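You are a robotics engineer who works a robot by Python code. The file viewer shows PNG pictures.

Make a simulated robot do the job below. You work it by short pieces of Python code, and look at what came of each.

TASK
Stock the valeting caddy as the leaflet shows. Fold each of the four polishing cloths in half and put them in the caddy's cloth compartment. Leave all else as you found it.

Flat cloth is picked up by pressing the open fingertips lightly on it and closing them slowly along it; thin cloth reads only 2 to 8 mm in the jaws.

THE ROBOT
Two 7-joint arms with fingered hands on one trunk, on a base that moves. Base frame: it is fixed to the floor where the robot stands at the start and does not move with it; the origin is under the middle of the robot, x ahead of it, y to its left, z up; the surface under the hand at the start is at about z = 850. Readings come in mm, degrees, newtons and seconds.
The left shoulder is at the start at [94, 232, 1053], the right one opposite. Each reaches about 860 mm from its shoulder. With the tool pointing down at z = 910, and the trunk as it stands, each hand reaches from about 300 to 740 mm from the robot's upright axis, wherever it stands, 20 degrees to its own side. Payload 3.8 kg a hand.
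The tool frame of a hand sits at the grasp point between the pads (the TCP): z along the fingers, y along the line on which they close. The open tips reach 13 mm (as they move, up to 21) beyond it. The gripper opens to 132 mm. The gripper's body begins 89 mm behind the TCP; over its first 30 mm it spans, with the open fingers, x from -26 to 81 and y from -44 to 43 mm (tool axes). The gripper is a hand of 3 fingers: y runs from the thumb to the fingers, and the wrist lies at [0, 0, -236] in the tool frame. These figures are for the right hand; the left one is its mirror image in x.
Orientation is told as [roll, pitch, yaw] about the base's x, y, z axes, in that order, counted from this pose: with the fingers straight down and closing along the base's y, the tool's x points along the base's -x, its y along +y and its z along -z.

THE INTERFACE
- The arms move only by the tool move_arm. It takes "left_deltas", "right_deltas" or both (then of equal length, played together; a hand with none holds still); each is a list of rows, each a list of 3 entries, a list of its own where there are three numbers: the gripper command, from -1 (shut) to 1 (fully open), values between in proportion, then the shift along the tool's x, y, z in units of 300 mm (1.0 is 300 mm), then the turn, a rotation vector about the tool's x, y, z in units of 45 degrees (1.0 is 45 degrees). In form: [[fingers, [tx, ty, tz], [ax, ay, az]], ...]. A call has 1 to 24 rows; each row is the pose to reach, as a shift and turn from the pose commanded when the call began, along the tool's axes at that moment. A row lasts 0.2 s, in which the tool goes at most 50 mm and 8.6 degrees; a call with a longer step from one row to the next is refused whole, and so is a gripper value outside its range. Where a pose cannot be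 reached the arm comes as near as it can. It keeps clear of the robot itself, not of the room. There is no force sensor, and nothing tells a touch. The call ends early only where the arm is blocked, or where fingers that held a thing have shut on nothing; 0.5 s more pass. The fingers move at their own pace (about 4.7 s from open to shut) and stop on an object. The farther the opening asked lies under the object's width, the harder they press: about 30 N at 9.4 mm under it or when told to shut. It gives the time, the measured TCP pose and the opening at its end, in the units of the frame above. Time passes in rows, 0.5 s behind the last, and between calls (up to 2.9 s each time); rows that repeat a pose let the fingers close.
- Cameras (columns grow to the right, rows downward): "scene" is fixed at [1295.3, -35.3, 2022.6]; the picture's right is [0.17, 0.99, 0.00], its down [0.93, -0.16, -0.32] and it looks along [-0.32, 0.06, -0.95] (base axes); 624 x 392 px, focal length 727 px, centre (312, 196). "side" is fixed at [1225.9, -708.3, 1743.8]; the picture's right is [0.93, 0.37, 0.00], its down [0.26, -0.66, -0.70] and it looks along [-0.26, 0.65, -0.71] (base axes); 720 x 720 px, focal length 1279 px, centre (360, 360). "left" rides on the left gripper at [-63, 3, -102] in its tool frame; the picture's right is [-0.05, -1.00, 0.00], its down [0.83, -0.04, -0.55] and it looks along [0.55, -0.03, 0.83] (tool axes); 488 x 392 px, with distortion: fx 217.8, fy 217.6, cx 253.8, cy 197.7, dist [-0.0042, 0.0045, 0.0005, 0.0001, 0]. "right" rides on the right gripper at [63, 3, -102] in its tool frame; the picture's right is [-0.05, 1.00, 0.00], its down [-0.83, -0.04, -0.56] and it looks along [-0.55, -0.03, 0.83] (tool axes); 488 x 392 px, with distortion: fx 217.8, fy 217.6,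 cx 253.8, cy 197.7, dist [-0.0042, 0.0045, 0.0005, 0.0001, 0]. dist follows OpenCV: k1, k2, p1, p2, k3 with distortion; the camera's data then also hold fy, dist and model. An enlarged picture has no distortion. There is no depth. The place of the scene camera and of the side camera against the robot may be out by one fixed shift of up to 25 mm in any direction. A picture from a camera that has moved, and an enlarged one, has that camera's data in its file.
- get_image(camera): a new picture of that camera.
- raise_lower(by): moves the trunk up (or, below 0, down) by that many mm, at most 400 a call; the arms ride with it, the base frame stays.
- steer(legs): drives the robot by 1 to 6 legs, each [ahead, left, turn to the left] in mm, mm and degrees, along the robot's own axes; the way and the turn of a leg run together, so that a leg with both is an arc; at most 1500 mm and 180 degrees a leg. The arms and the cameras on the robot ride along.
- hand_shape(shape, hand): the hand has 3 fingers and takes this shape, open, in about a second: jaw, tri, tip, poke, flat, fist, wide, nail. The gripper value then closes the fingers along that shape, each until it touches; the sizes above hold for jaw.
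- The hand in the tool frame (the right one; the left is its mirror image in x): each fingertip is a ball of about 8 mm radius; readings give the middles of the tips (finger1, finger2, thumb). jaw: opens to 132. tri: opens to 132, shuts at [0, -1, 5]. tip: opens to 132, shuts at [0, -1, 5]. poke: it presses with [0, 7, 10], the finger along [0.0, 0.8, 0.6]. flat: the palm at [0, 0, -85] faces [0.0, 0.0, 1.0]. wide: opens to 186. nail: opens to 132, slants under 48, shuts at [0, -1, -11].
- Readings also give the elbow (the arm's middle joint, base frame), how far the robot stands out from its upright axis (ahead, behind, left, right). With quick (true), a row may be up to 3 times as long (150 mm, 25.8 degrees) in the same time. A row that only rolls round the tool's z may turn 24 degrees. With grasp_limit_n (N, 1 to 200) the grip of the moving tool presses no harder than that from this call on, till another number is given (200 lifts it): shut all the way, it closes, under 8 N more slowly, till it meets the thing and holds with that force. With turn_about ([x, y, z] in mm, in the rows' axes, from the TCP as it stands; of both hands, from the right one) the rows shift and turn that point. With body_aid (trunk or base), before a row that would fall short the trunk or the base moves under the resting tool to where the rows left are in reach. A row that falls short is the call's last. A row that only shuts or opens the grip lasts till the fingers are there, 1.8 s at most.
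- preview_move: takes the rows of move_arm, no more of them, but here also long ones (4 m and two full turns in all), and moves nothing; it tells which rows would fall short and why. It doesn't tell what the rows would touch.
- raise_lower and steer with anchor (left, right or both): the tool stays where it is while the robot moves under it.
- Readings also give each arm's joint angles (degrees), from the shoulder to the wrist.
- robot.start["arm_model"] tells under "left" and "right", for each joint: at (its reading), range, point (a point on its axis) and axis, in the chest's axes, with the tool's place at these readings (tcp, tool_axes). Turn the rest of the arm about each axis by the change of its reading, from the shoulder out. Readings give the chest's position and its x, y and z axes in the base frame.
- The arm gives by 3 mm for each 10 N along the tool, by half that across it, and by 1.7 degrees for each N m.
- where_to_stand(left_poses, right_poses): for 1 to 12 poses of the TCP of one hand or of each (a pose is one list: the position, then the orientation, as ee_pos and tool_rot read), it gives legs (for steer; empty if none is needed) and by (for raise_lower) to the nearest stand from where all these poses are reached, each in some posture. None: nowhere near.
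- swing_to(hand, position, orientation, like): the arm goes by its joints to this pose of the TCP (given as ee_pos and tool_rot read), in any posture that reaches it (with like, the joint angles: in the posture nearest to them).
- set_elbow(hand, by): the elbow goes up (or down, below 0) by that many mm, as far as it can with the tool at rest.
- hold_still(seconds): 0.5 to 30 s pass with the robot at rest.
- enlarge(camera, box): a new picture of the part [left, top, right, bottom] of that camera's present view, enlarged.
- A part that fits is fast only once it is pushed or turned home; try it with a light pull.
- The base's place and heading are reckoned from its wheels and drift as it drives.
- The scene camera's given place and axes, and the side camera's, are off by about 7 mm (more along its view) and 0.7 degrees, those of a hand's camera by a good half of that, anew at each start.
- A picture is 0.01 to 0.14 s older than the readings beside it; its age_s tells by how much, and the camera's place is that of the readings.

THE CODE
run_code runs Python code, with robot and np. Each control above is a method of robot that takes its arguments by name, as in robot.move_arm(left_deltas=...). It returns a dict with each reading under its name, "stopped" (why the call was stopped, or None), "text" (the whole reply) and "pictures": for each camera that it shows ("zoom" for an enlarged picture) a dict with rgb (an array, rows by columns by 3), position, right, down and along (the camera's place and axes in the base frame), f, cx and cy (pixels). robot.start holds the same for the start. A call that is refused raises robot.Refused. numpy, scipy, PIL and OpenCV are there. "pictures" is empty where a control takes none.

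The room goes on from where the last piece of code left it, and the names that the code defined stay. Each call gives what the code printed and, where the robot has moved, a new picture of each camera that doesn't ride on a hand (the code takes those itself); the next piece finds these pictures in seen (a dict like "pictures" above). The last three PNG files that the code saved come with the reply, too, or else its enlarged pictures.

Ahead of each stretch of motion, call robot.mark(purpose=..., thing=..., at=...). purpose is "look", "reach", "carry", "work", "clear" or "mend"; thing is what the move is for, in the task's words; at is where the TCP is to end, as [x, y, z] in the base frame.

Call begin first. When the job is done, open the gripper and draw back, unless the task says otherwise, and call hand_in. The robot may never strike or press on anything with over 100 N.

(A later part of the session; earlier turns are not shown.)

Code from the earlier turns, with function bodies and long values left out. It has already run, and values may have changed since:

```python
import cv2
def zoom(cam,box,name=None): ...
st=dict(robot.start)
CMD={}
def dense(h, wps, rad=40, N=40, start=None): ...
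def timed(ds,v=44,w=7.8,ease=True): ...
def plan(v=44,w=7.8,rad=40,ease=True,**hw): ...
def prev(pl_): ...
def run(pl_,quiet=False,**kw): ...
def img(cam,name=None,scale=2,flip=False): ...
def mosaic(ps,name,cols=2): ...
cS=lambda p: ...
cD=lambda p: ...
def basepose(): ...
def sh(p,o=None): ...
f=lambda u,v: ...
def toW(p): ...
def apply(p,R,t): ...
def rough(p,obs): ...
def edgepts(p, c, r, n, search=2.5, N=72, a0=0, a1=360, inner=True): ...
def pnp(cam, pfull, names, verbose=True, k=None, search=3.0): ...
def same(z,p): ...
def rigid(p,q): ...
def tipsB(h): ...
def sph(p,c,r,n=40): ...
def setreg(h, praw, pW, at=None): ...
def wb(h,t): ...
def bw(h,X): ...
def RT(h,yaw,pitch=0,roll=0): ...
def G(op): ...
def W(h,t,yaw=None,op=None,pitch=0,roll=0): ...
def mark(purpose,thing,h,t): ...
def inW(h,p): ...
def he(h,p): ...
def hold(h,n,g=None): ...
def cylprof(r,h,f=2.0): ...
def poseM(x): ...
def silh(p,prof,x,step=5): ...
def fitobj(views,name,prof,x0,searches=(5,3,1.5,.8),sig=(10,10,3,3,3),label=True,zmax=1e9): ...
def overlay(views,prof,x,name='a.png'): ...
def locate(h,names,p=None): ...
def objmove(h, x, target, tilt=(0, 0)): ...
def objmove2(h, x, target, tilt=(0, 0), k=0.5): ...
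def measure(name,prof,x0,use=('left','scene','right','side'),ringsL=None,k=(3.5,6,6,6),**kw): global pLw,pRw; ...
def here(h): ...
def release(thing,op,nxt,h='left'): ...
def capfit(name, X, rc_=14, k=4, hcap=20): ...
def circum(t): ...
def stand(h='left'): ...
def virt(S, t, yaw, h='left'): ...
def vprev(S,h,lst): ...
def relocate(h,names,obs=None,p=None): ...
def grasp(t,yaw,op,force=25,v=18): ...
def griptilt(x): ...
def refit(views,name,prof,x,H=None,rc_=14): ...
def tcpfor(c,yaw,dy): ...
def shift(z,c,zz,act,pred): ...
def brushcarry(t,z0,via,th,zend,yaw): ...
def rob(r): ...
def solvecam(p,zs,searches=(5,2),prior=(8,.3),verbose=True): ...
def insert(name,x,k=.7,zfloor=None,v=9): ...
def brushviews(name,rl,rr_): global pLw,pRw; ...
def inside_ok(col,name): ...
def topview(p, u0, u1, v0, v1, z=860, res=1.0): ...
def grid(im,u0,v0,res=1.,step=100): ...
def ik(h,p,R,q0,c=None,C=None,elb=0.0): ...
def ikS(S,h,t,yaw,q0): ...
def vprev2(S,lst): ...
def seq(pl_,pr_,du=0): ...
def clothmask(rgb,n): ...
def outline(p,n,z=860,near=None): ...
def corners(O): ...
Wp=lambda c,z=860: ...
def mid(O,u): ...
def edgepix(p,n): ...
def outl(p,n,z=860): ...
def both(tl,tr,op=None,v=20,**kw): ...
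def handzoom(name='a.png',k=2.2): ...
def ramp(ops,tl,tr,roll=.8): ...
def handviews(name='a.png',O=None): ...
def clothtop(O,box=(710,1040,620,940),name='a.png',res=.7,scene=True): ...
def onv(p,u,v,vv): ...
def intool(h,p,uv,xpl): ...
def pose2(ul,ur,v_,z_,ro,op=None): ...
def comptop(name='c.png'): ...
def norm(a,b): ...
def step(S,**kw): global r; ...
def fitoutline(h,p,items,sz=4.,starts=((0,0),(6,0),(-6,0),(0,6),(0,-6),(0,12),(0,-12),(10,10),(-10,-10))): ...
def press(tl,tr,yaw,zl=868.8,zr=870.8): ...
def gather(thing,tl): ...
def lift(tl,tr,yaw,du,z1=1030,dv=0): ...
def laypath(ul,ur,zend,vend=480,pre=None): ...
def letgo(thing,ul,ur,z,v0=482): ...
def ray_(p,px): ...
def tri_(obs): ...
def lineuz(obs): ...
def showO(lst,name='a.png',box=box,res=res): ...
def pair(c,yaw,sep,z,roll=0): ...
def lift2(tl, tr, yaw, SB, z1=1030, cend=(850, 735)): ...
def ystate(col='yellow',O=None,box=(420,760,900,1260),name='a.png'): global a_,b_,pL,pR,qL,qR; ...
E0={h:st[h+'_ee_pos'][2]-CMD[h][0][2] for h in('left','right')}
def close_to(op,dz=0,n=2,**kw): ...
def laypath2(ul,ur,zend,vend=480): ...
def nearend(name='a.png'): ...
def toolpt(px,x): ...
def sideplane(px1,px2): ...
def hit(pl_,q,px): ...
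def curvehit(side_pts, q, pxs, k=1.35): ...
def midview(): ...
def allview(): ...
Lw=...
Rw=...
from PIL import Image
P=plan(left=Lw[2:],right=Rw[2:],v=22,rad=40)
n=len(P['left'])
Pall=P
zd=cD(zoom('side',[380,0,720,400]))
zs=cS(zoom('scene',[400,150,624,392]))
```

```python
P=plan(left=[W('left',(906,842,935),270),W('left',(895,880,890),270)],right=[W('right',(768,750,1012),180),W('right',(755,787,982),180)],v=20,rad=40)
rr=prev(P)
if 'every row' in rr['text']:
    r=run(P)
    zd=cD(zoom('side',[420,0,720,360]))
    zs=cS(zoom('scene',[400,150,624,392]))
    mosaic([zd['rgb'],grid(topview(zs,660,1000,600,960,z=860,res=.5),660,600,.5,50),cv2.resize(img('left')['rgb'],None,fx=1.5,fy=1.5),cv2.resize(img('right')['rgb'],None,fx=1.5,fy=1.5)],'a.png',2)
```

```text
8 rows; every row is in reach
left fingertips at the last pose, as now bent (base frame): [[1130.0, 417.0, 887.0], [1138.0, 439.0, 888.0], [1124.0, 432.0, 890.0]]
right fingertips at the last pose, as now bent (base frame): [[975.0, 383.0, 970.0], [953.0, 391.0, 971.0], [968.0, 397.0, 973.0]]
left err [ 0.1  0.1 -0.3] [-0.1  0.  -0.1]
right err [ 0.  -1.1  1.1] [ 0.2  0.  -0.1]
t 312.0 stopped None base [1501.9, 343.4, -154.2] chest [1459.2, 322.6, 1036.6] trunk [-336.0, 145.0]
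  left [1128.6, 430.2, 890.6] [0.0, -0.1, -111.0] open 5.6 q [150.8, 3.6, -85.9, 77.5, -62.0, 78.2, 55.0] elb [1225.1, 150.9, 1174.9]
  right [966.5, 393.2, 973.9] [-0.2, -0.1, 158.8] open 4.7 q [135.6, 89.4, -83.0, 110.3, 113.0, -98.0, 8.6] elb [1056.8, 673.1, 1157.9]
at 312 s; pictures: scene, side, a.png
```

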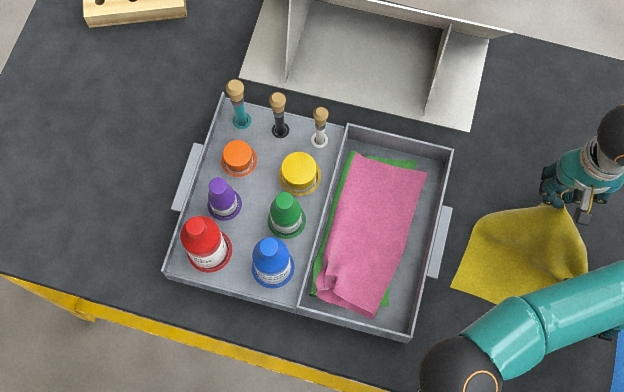

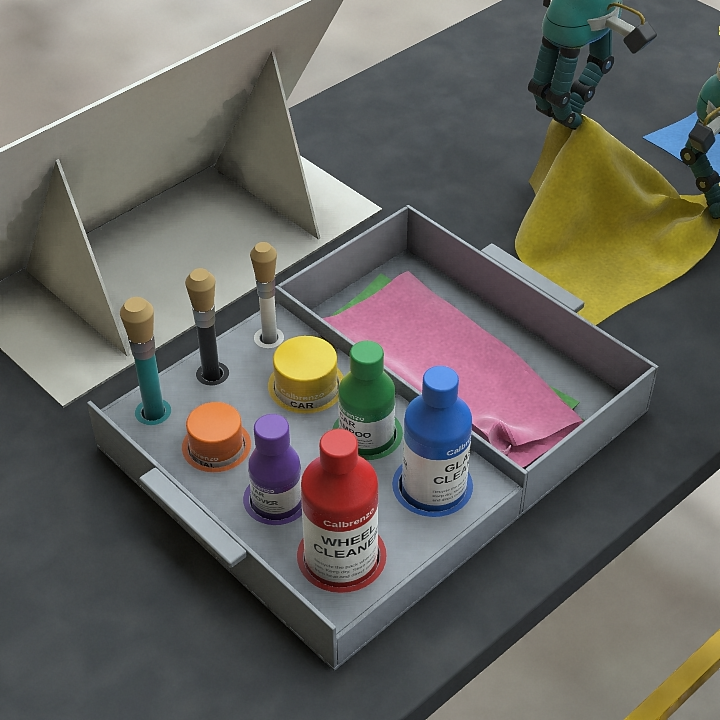

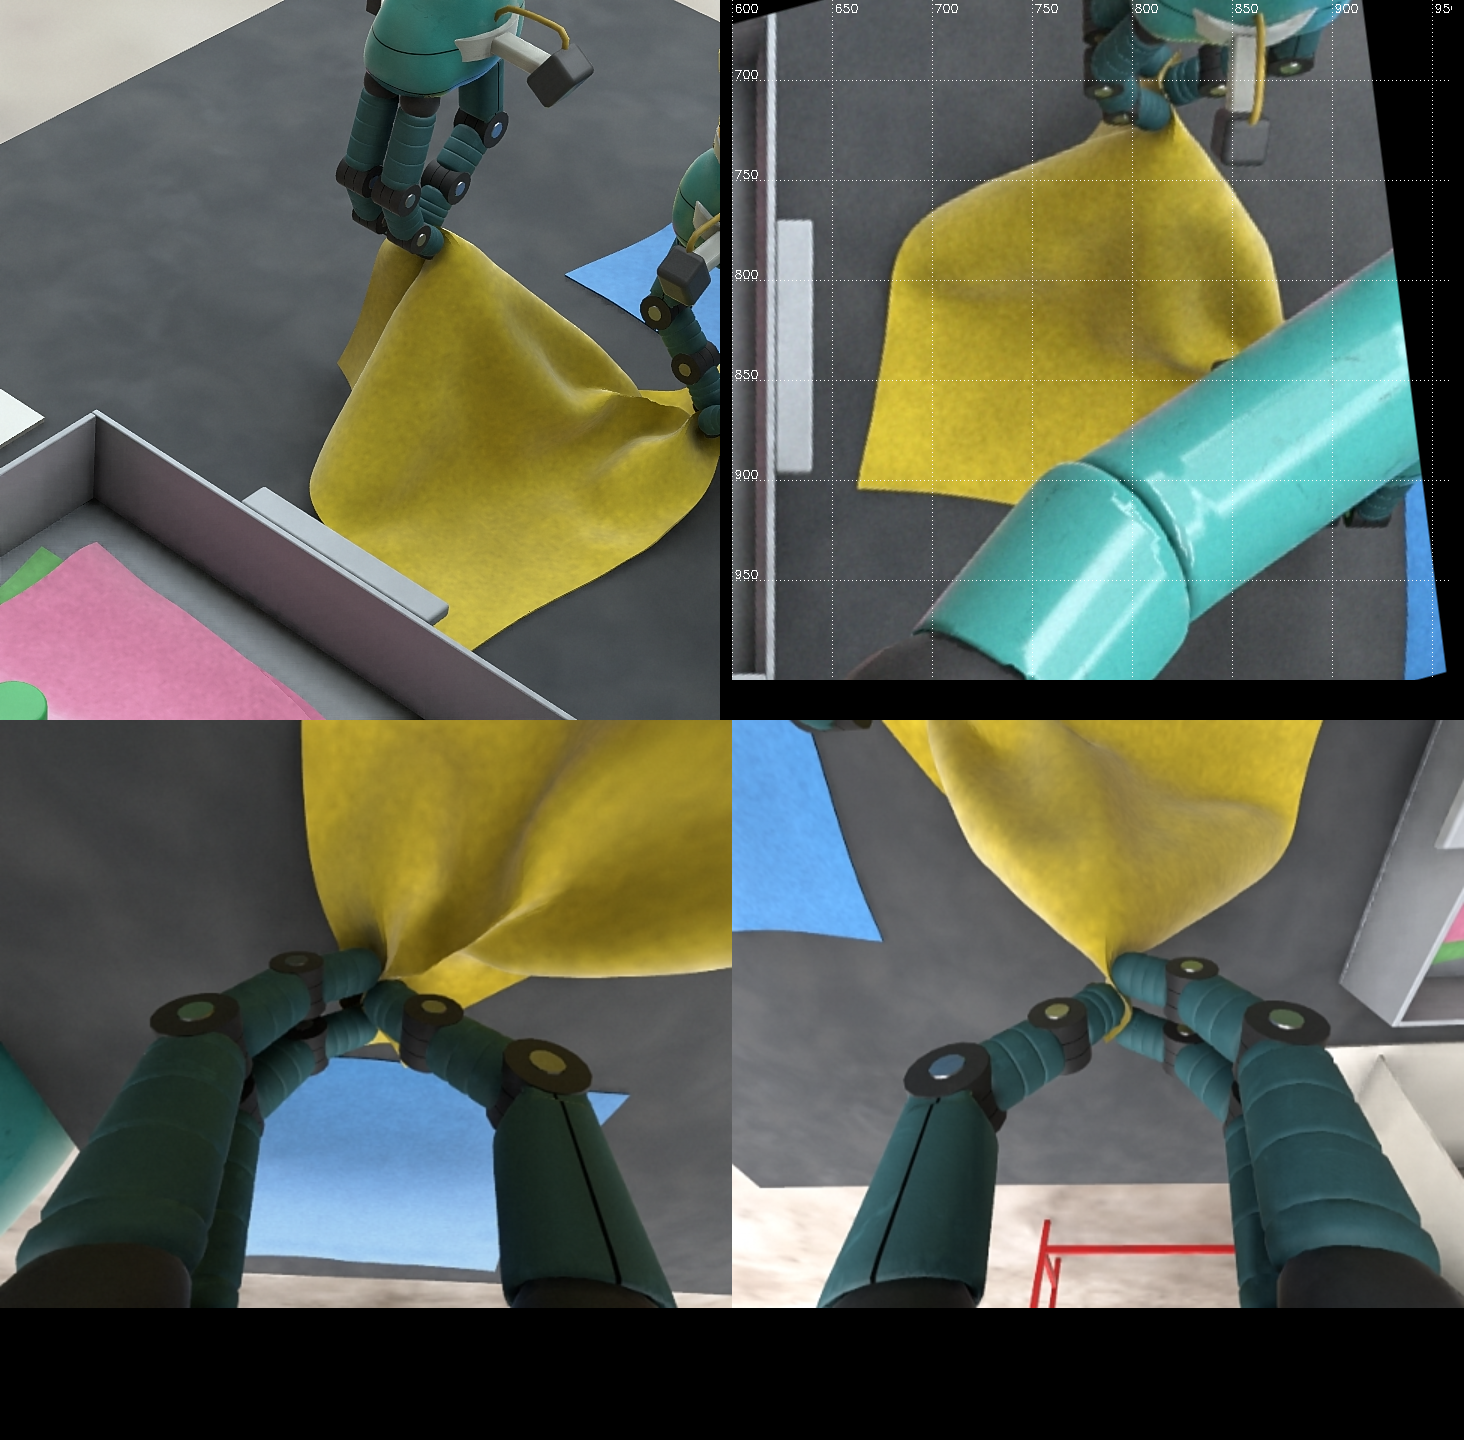

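```python
mark('mend','yellow polishing cloth','left',(900,797,925))
P1={'left':[(CMD['left'][0],CMD['left'][1],G(20))]*2}
P=plan(left=[W('left',(897,878,925),270,30),W('left',(902,840,940),225,38),W('left',(900,797,930),180,44)],right=[W('right',(750,788,980),180),W('right',(738,790,977),180),W('right',(730,792,975),180)],v=22,rad=25)
rr=prev(P)
if 'every row' in rr['text']:
    run(P1,quiet=True)
    r=run(P)
    zd=cD(zoom('side',[420,0,720,360]))
    zs=cS(zoom('scene',[400,150,624,392]))
    mosaic([zd['rgb'],grid(topview(zs,660,1000,600,960,z=860,res=.5),660,600,.5,50),cv2.resize(img('left')['rgb'],None,fx=1.5,fy=1.5),cv2.resize(img('right')['rgb'],None,fx=1.5,fy=1.5)],'a.png',2)
```

```text
15 rows; every row is in reach
left fingertips at the last pose, as now bent (base frame): [[1090.0, 350.0, 927.0], [1113.0, 341.0, 928.0], [1105.0, 356.0, 930.0]]
right fingertips at the last pose, as now bent (base frame): [[954.0, 396.0, 963.0], [931.0, 405.0, 964.0], [946.0, 411.0, 966.0]]
left err [ 0.2 -0.3 -0. ] [-0.2 -0.2  0.1]
right err [-0.1 -0.6  1. ] [ 0.3 -0.  -0.1]
t 317.0 stopped None base [1501.9, 343.4, -154.2] chest [1459.1, 322.7, 1036.1] trunk [-336.0, 145.0]
  left [1103.7, 350.5, 930.9] [0.1, 0.2, 159.2] open 43.4 q [141.4, 15.0, -74.9, 83.4, -71.1, 91.1, -36.9] elb [1213.0, 72.8, 1153.0]
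  right [944.8, 407.3, 966.8] [-0.3, -0.1, 158.8] open 4.7 q [133.7, 90.5, -83.3, 107.3, 111.2, -98.0, 3.9] elb [1059.2, 678.1, 1152.1]
at 317 s; pictures: scene, side, a.png
```

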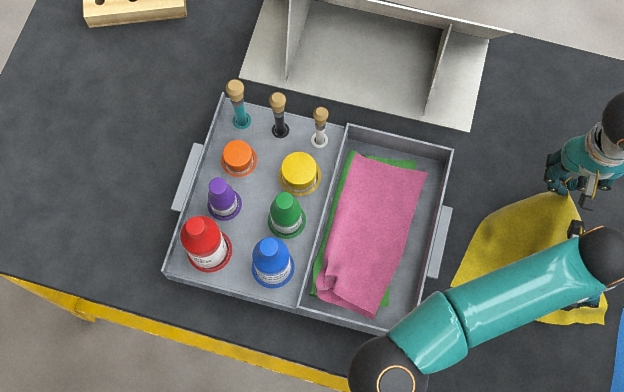

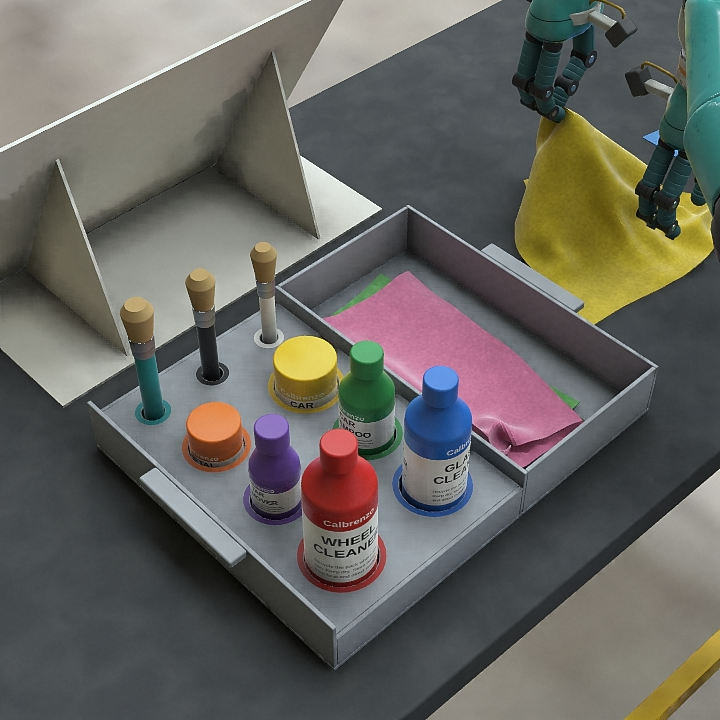

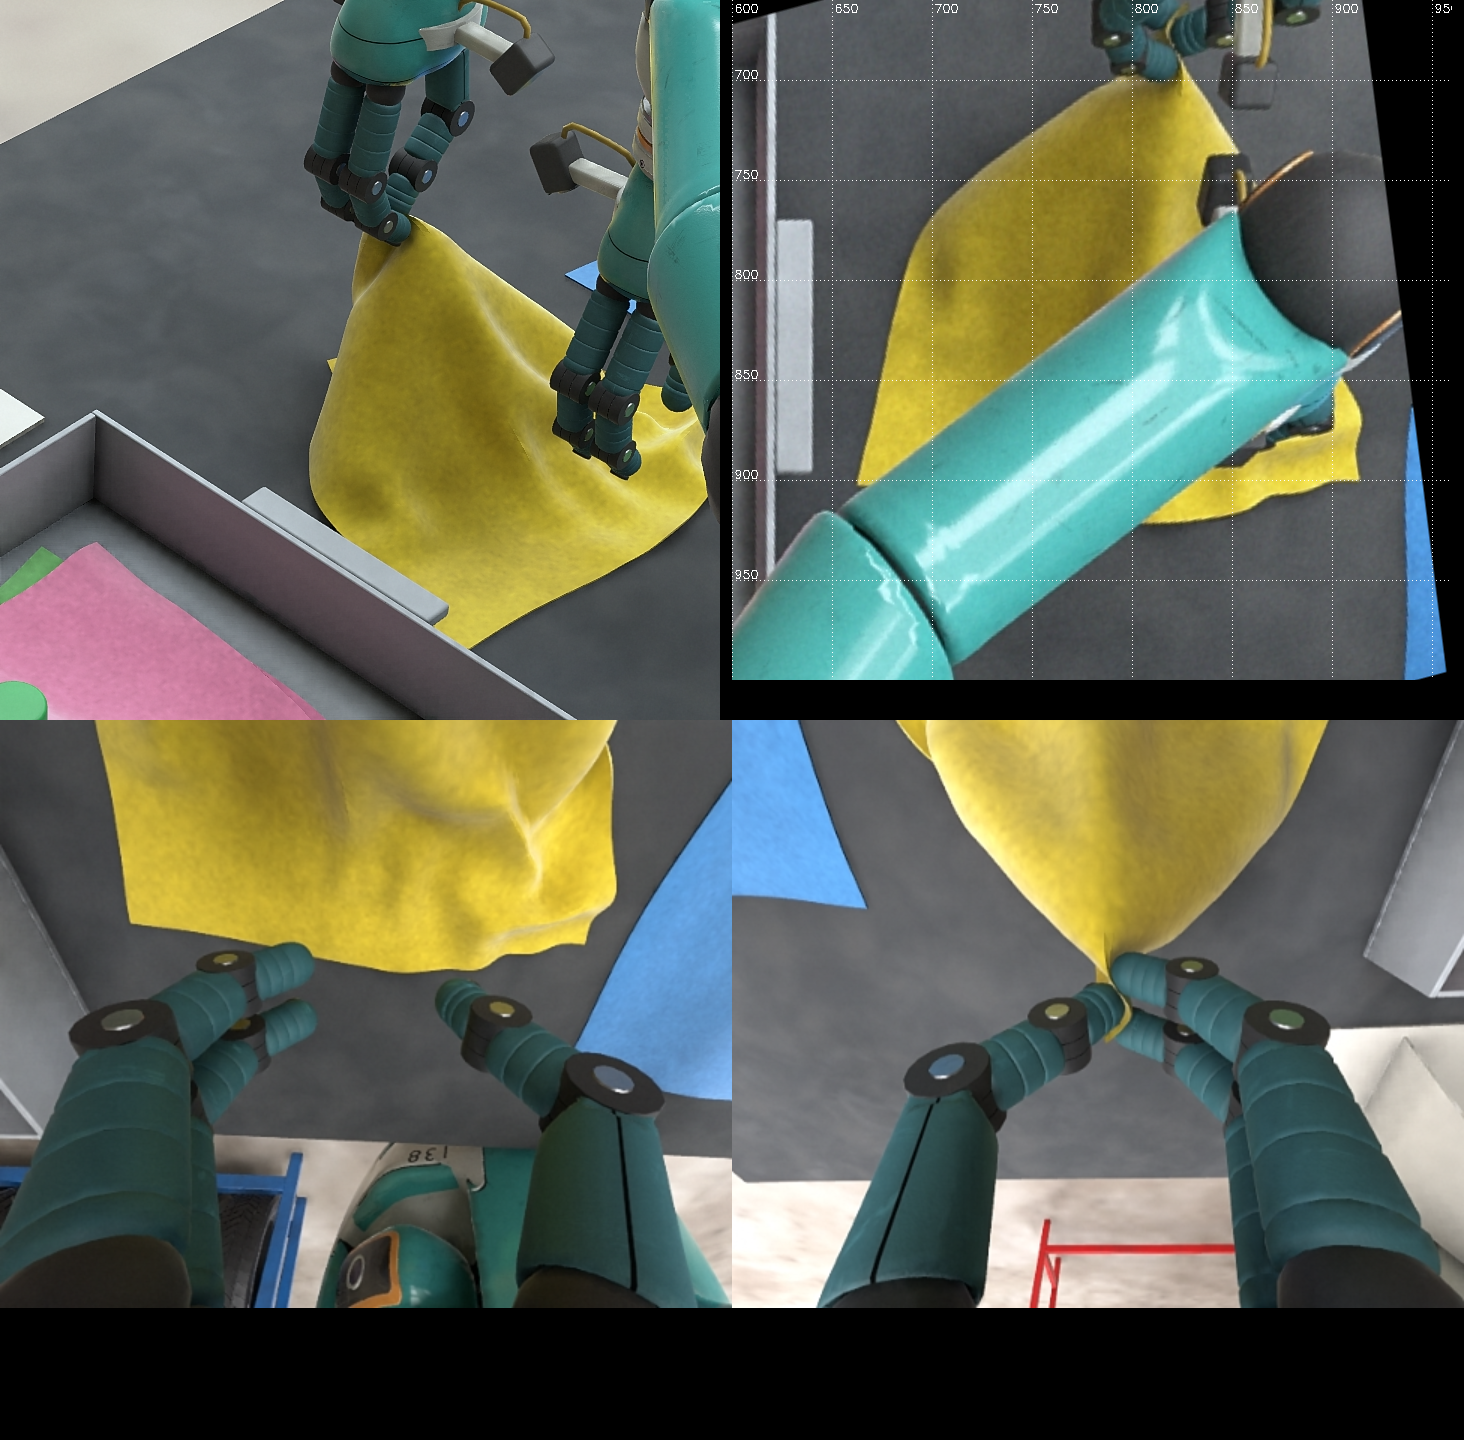

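```python
pL=img('left'); qL=inW('left',he('left',pL))
im1=grid(topview(qL,790,960,630,950,z=859,res=.35),790,630,.35,20)
im2=grid(topview(zs,790,960,630,950,z=859,res=.35),790,630,.35,20)
mosaic([im1,im2],'a.png',1)
aL=outl(qL,'yellow',859); 
print(corners(aL), bw('left',st['left_ee_pos']), st['left_fingertips'])
e=aL[(aL[:,0]>885)]; 
for v0 in range(660,920,15):
    s=e[(abs(e[:,1]-v0)<2)]
    if len(s): print(v0,s[:,0].max().round(1))
```

```text
[[821.7 681.3]
 [810.7 887. ]
 [899.5 911.5]
 [901.1 665.5]] [900.3 796.8 930. ] [[-12.9, 30.2, 5.9], [11.7, 29.0, 5.3], [0.4, -31.0, 3.9]]
675 902.2
690 903.4
705 905.1
720 907.4
735 909.7
765 916.2
780 918.6
795 920.6
810 922.2
825 921.1
840 918.6
855 918.6
870 908.5
885 906.8
900 900.2
at 317 s; pictures: a.png
```

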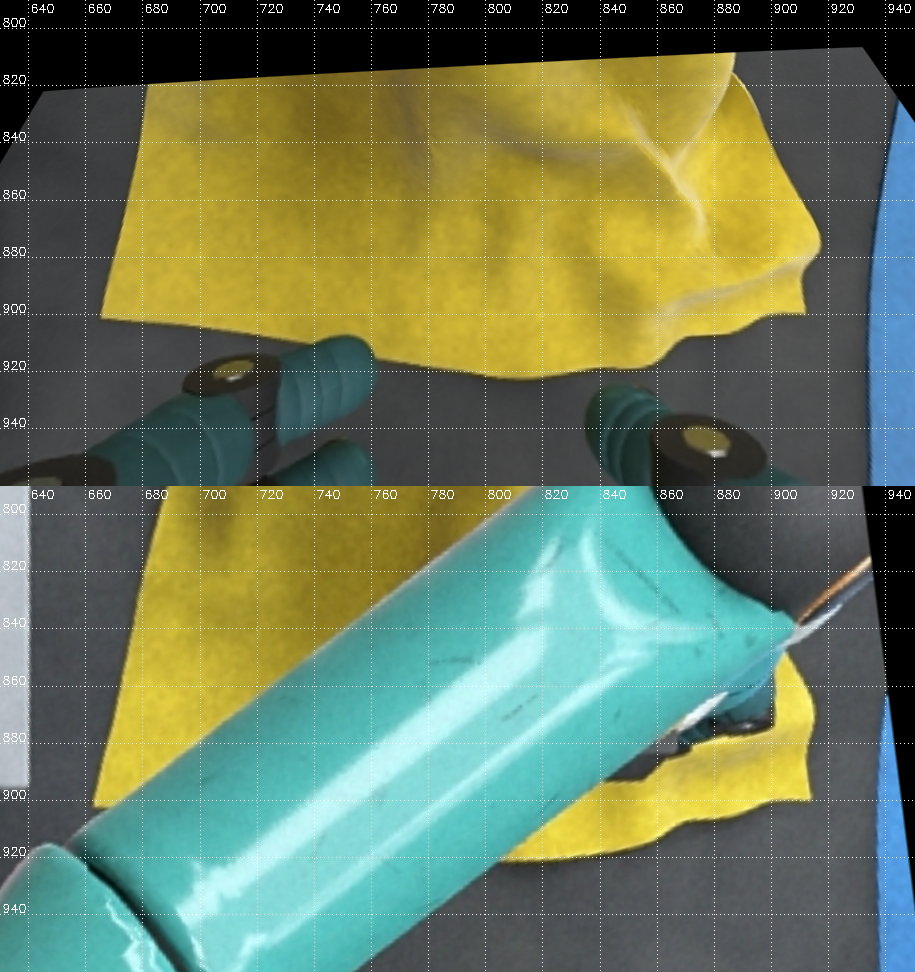

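```python
tl=(897.3,796.3)
mark('reach','yellow polishing cloth','left',(*tl,869))
print(E0)
P1=plan(left=[W('left',(*tl,882),171,None,0,.8)],v=18,ease=False)
P2=timed([dense('left',[W('left',(*tl,868.8),171,None,0,.8)],0,start=P1['left'][-1])],v=8)
P={'left':P1['left']+P2[0]}
r=run(P); print('give',round(st['left_ee_pos'][2]-CMD['left'][0][2]-E0['left'],1),bw('left',st['left_ee_pos']),st['left_fingertips'])
pL=img('left'); qL=inW('left',he('left',pL))
zs=cS(zoom('scene',[400,150,624,392]))
mosaic([cv2.resize(pL['rgb'],None,fx=1.8,fy=1.8),grid(topview(qL,790,960,630,950,z=859,res=.35),790,630,.35,20),zoom('side',[540,120,720,330])['rgb'],grid(topview(zs,790,960,630,950,z=859,res=.35),790,630,.35,20)],'a.png',2)
```

```text
{'left': np.float64(-0.10398449124090803), 'right': np.float64(-0.02800360148296477)}
left err [ 0.2  0.3 -0.1] [-0.  -0.1  0. ]
t 318.6 stopped None base [1501.9, 343.4, -154.2] chest [1459.0, 322.7, 1036.2] trunk [-336.0, 145.0]
  left [1100.9, 351.4, 869.6] [0.8, 0.1, 150.1] open 43.4 q [136.7, 13.2, -79.4, 85.8, -76.2, 86.0, -44.2] elb [1203.9, 72.8, 1121.9]
  right [944.9, 407.2, 966.9] [-0.2, -0.2, 158.8] open 4.7 q [133.7, 90.5, -83.3, 107.3, 111.2, -98.0, 3.9] elb [1059.2, 678.1, 1152.1]
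give 0.0 [897.4 796.6 868.7] [[-12.9, 30.2, 5.9], [11.7, 29.0, 5.3], [0.4, -31.0, 3.9]]
at 319 s; pictures: scene, side, a.png
```

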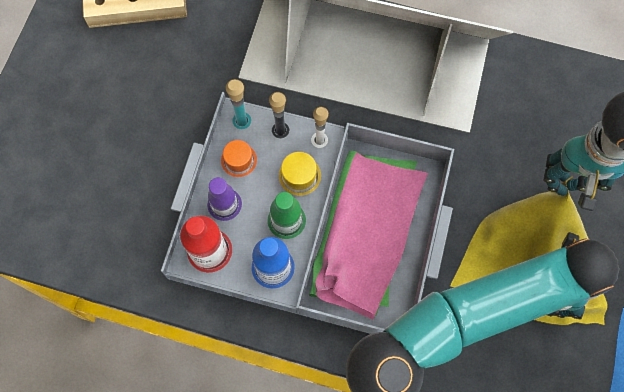

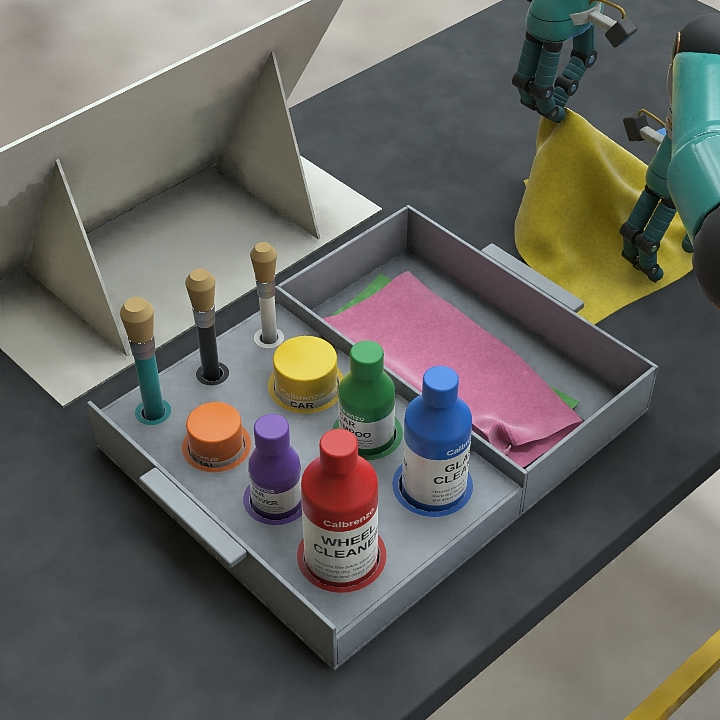

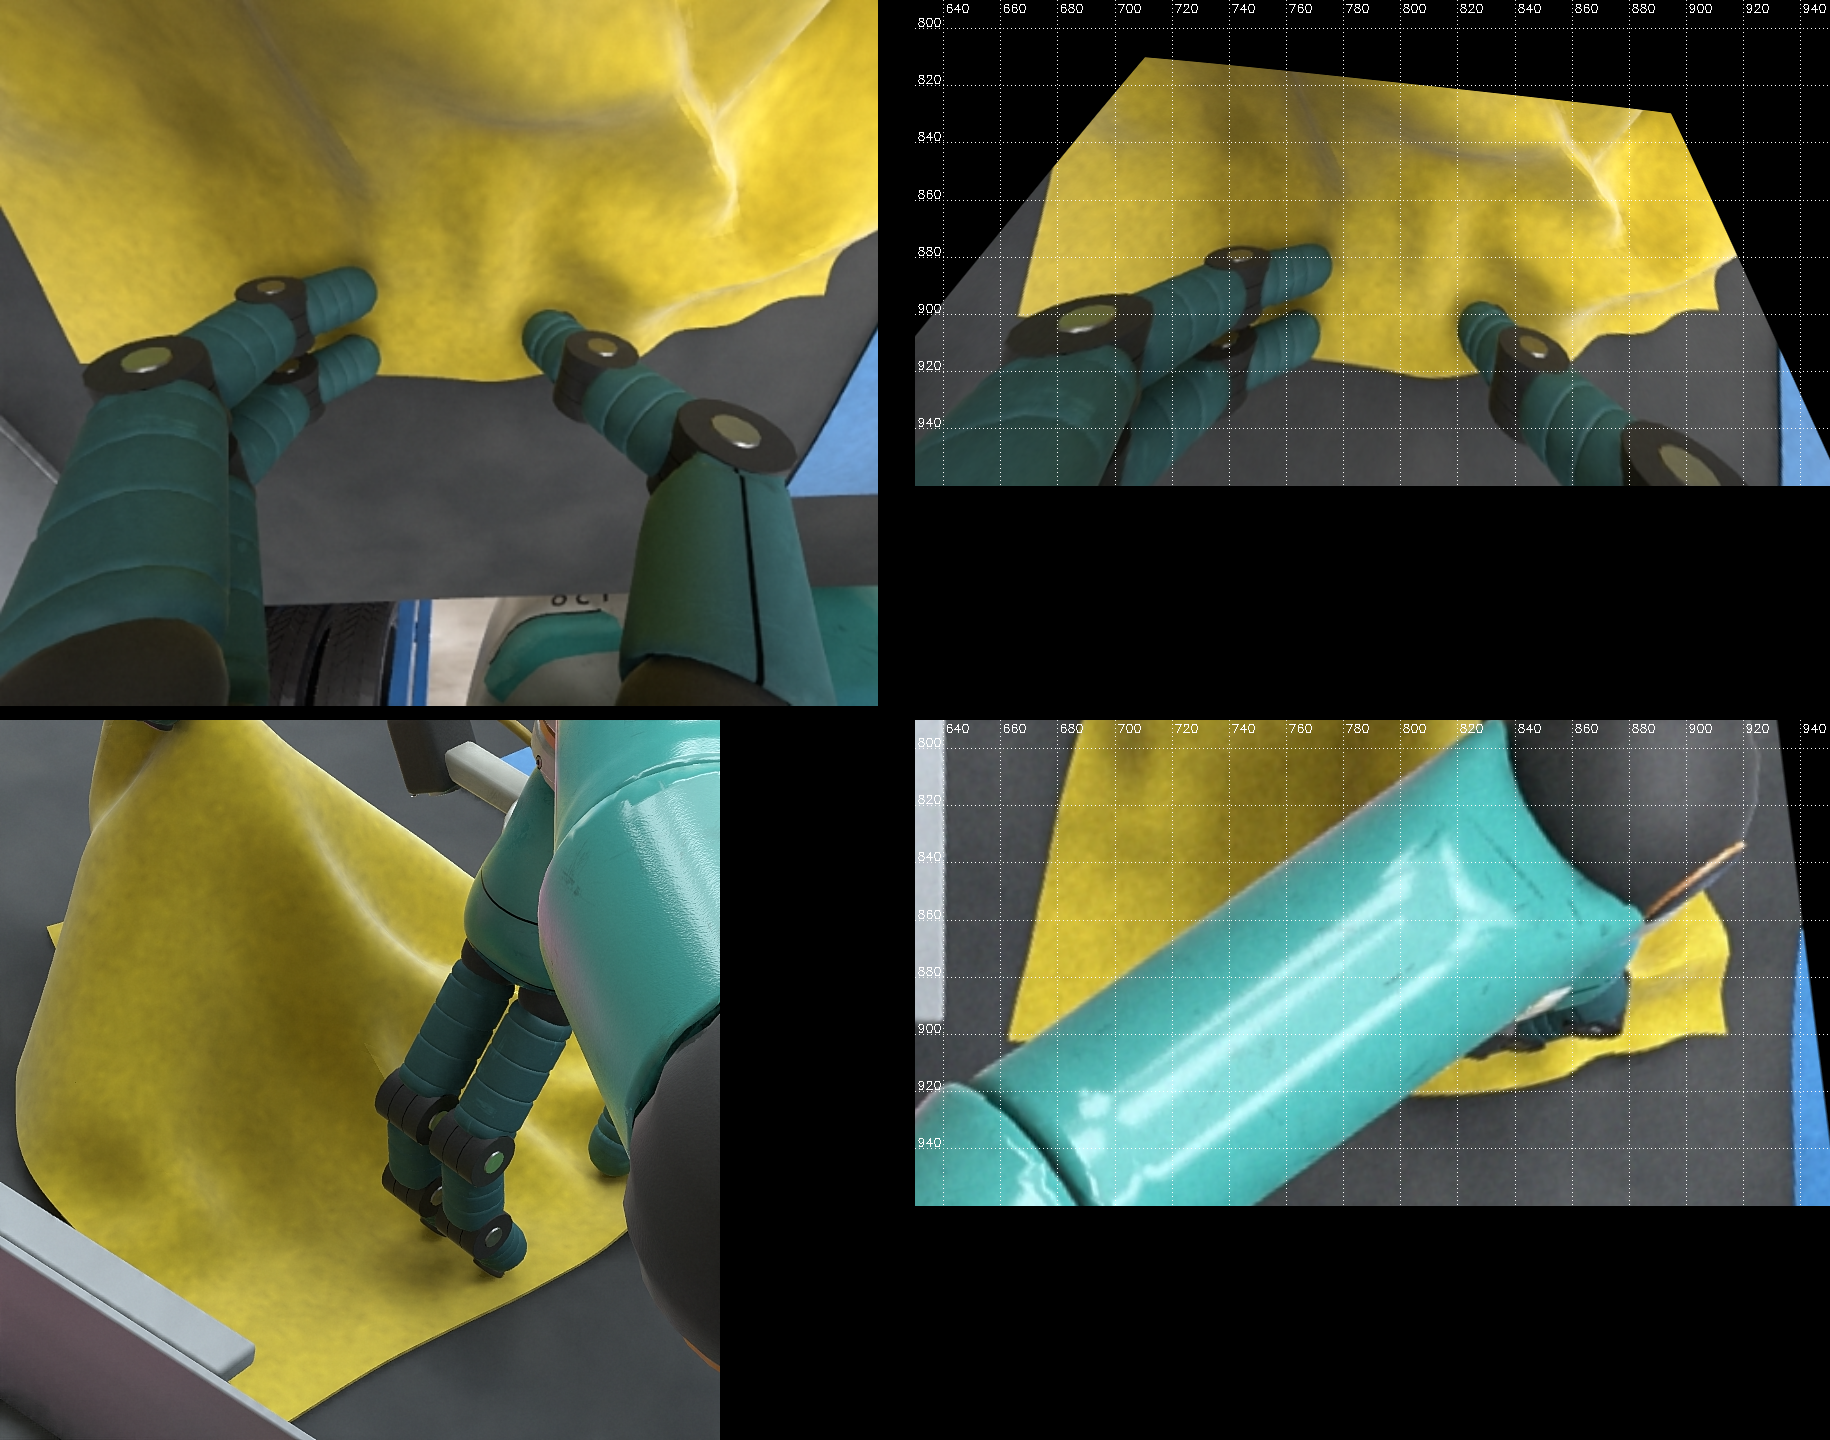

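```python
r=run({'left':[(wb('left',(*tl,865.9)),CMD['left'][1],CMD['left'][2])]}); print('give',round(st['left_ee_pos'][2]-CMD['left'][0][2]-E0['left'],1),bw('left',st['left_ee_pos']),st['left_fingertips'])
```

```text
left err [0.2 0.2 2. ] [-0.1  0.   0. ]
t 319.2 stopped None base [1501.9, 343.4, -154.2] chest [1459.2, 322.6, 1036.3] trunk [-336.0, 145.0]
  left [1100.9, 351.3, 868.8] [0.9, 0.0, 150.1] open 44.0 q [136.7, 13.2, -79.5, 85.9, -76.4, 85.9, -44.2] elb [1203.9, 72.8, 1121.9]
  right [945.0, 407.2, 967.0] [-0.2, -0.2, 158.8] open 4.7 q [133.7, 90.5, -83.3, 107.3, 111.2, -98.0, 3.9] elb [1059.2, 678.1, 1152.1]
give 2.1 [897.4 796.5 867.9] [[-11.4, 30.7, 5.3], [11.7, 29.0, 5.3], [0.4, -31.0, 3.9]]
at 319 s; pictures: scene, side
```

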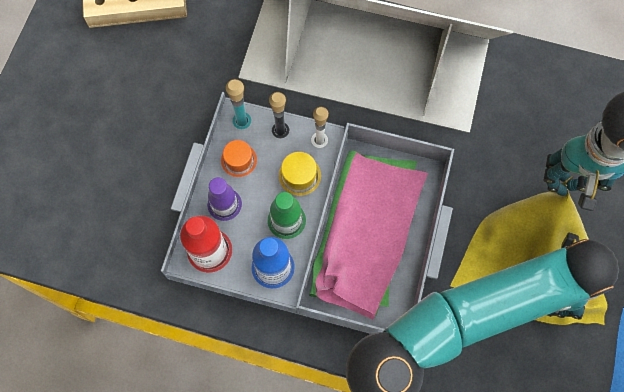

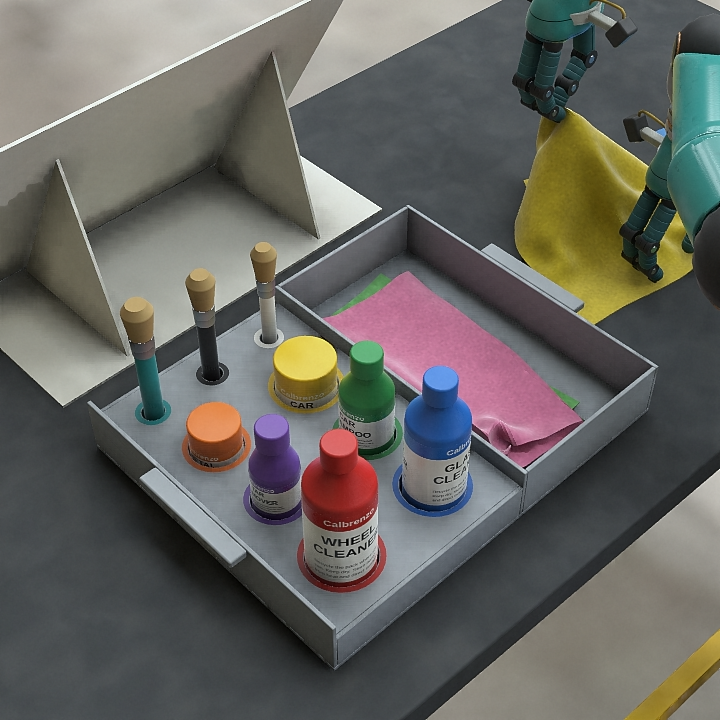

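```python
pL0=img('left'); qL0=inW('left',he('left',pL0))
robot.mark(purpose='work',thing='fold the yellow polishing cloth',at=wb('left',(*tl,867)).round(1).tolist())
ops=[(40,0),(36,0),(32,0),(28,0),(24,0),(20,.2),(16,.5),(12,.8),(0,1.2),(0,1.2)]
base=CMD['left'][0].copy()
r=run({'left':[(base-[0,0,dz],CMD['left'][1],G(o)) for o,dz in ops[:4]]},grasp_limit_n=20); print(st['left_fingertips'])
pL=img('left'); qL=inW('left',he('left',pL))
t0=topview(qL0,820,950,640,940,z=856,res=.33); t1=topview(qL,820,950,640,940,z=856,res=.33)
mosaic([grid(t0.copy(),820,640,.33,20),grid(t1.copy(),820,640,.33,20)],'a.png',1)
```

```text
left err [0.6 0.7 1.5] [-0.  0.  0.]
t 320.7 stopped None base [1501.9, 343.4, -154.2] chest [1459.2, 322.8, 1036.3] trunk [-336.0, 145.0]
  left [1101.3, 351.8, 868.3] [0.8, 0.0, 150.1] open 25.1 q [136.6, 13.1, -79.5, 85.9, -76.4, 85.9, -44.1] elb [1204.1, 73.9, 1122.1]
  right [945.1, 407.4, 967.0] [-0.2, -0.2, 158.8] open 4.7 q [133.7, 90.5, -83.3, 107.3, 111.2, -98.0, 3.9] elb [1059.2, 678.1, 1152.1]
[[-11.9, 18.8, 5.5], [11.9, 19.3, 5.1], [-0.6, -22.2, 3.4]]
at 321 s; pictures: scene, side, a.png
```

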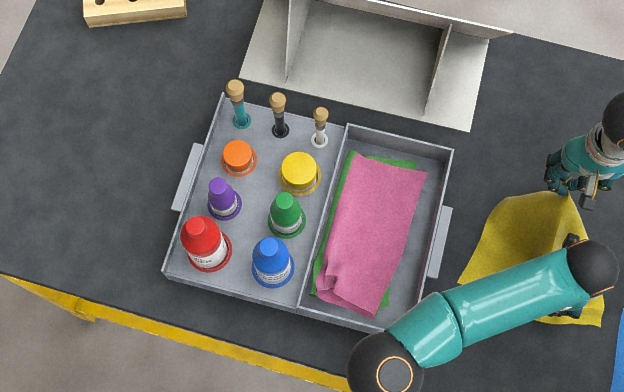

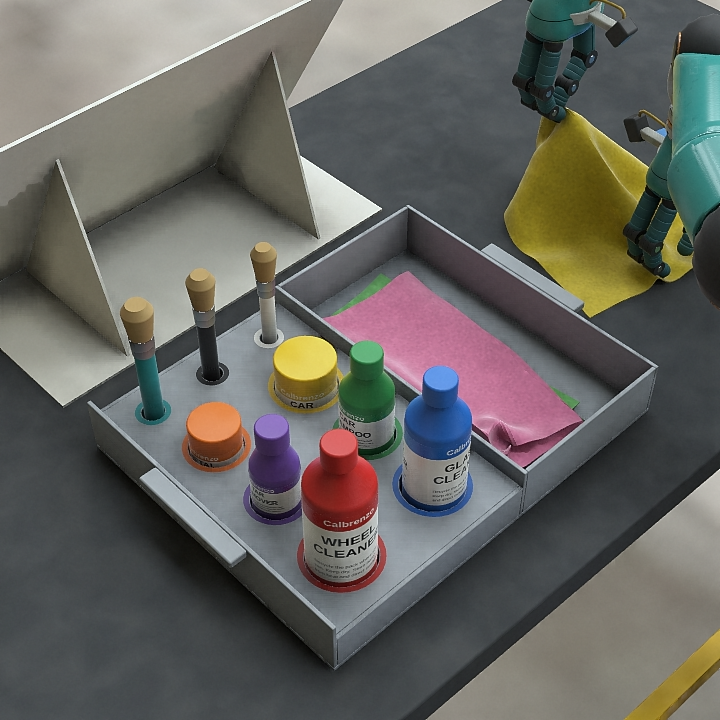

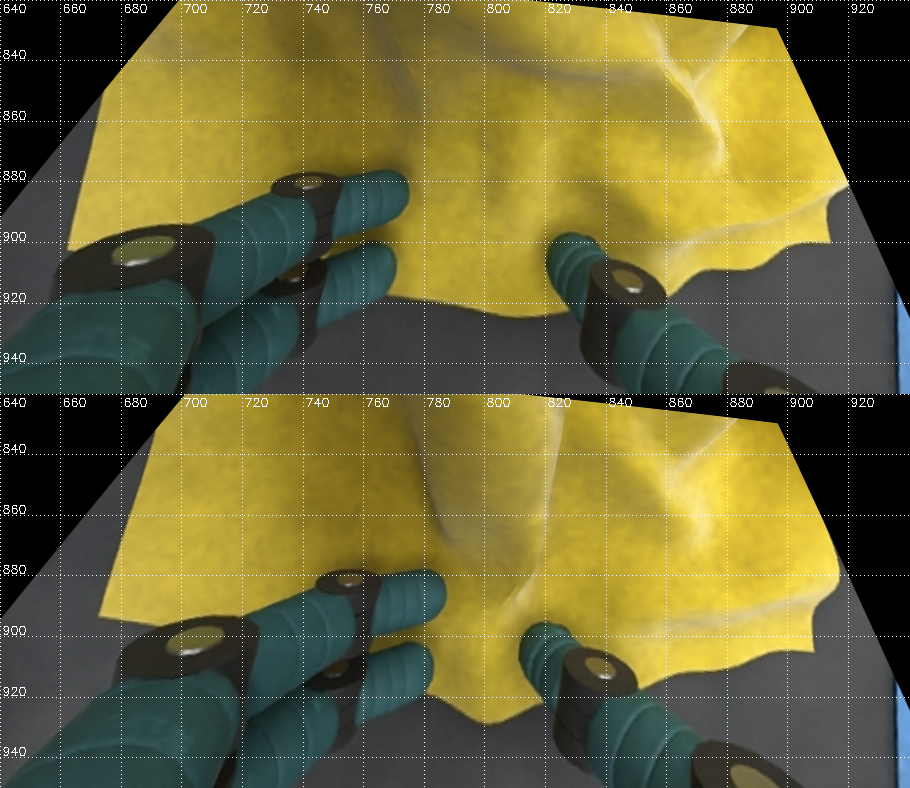

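```python
ops2=[(24,.3),(20,.5),(16,.8),(12,1.0),(0,1.3),(0,1.3)]
r=run({'left':[(base-[0,0,dz],CMD['left'][1],G(o)) for o,dz in ops2]},grasp_limit_n=20); print(st['left_fingertips'])
pL=img('left'); qL=inW('left',he('left',pL))
t2=topview(qL,820,950,640,940,z=856,res=.33)
mosaic([grid(t0.copy(),820,640,.33,20),grid(t2.copy(),820,640,.33,20),zoom('side',[540,170,720,330])['rgb'],cv2.resize(pL['rgb'],None,fx=1.8,fy=1.8)],'a.png',2)
```

```text
left err [0.8 0.9 2.4] [ 0.1 -0.   0. ]
t 323.5 stopped None base [1501.9, 343.4, -154.2] chest [1459.4, 322.8, 1036.3] trunk [-336.0, 145.0]
  left [1101.5, 352.0, 867.9] [0.7, 0.0, 150.1] open 0.0 q [136.5, 13.1, -79.5, 86.0, -76.5, 85.8, -44.1] elb [1203.8, 74.0, 1120.9]
  right [945.2, 407.4, 967.1] [-0.2, -0.2, 158.8] open 4.7 q [133.7, 90.5, -83.3, 107.3, 111.2, -98.0, 3.9] elb [1059.2, 678.1, 1152.1]
[[-12.1, 3.2, 4.8], [11.5, 3.8, 4.1], [0.1, -5.0, 2.6]]
at 324 s; pictures: scene, side, a.png
```

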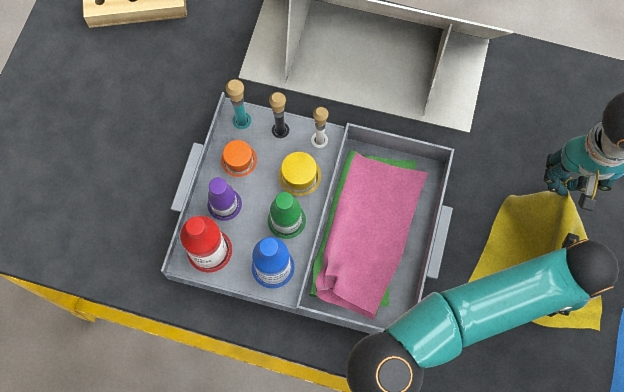

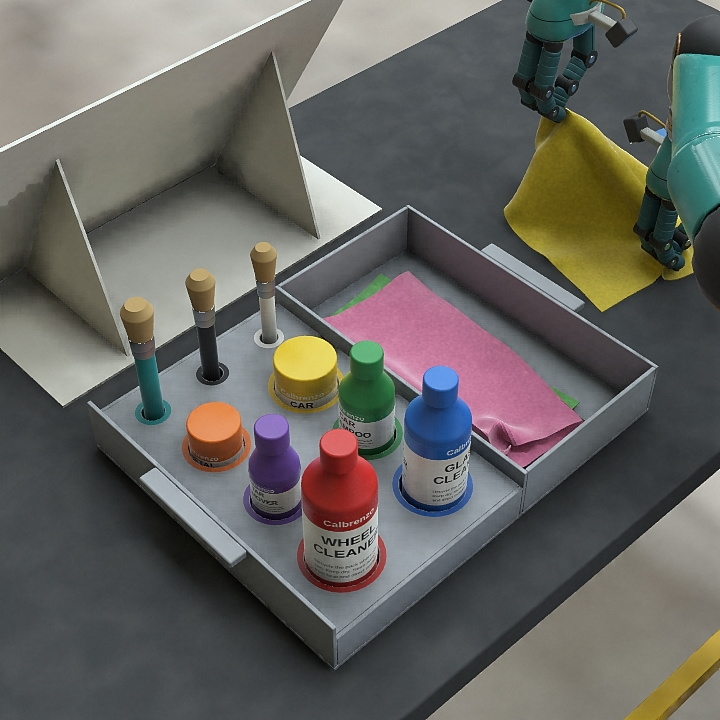

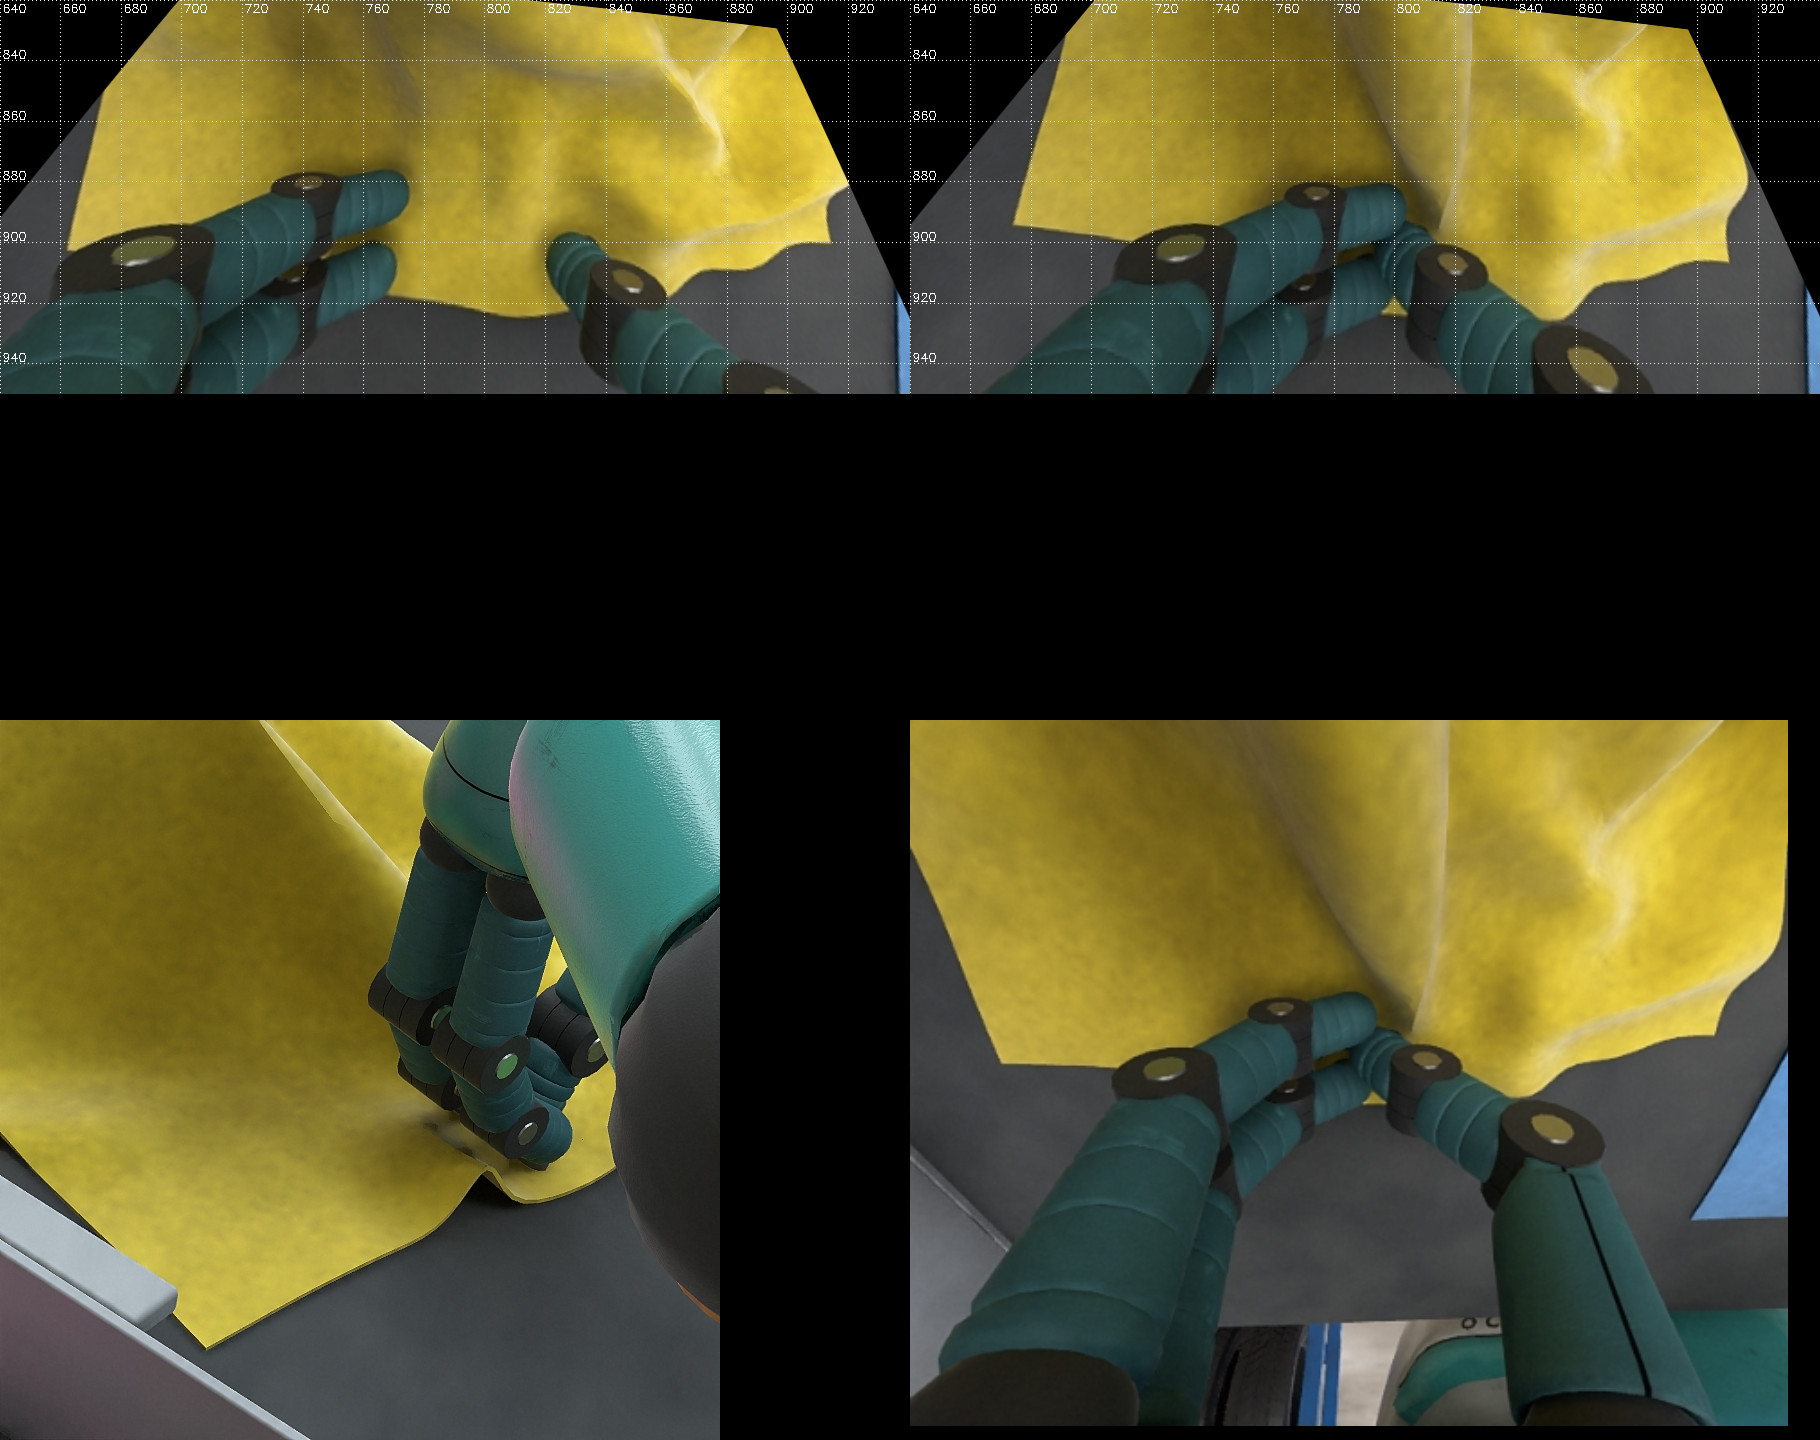

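```python
mark('mend','yellow polishing cloth','left',(*tl,890))
P=plan(left=[W('left',(*tl,884),171,None,0,.8)],v=9,ease=False)
P['left']+= [(wb('left',(*tl,888)),RT('left',171,0,.8),G(52))]*2
r=run(P)
pL=img('left'); qL=inW('left',he('left',pL))
t2=topview(qL,820,950,640,940,z=856,res=.33)
mosaic([grid(t0.copy(),820,640,.33,20),grid(t2.copy(),820,640,.33,20),zoom('side',[540,170,720,330])['rgb'],cv2.resize(pL['rgb'],None,fx=1.8,fy=1.8)],'a.png',2); print(st['left_fingertips'])
```

```text
left err [-0.3 -0.   0.1] [-0.  0.  0.]
t 325.8 stopped None base [1501.9, 343.4, -154.2] chest [1458.9, 322.7, 1036.2] trunk [-336.0, 145.0]
  left [1100.4, 351.1, 889.0] [0.8, 0.0, 150.1] open 49.3 q [138.2, 13.6, -77.9, 85.0, -74.8, 87.8, -44.8] elb [1205.9, 73.9, 1131.9]
  right [944.8, 407.2, 966.9] [-0.3, -0.1, 158.8] open 4.7 q [133.7, 90.5, -83.3, 107.3, 111.2, -98.0, 3.9] elb [1059.2, 678.1, 1152.1]
[[-12.6, 32.1, 5.2], [11.4, 32.9, 6.0], [0.2, -35.0, 3.3]]
at 326 s; pictures: scene, side, a.png
```

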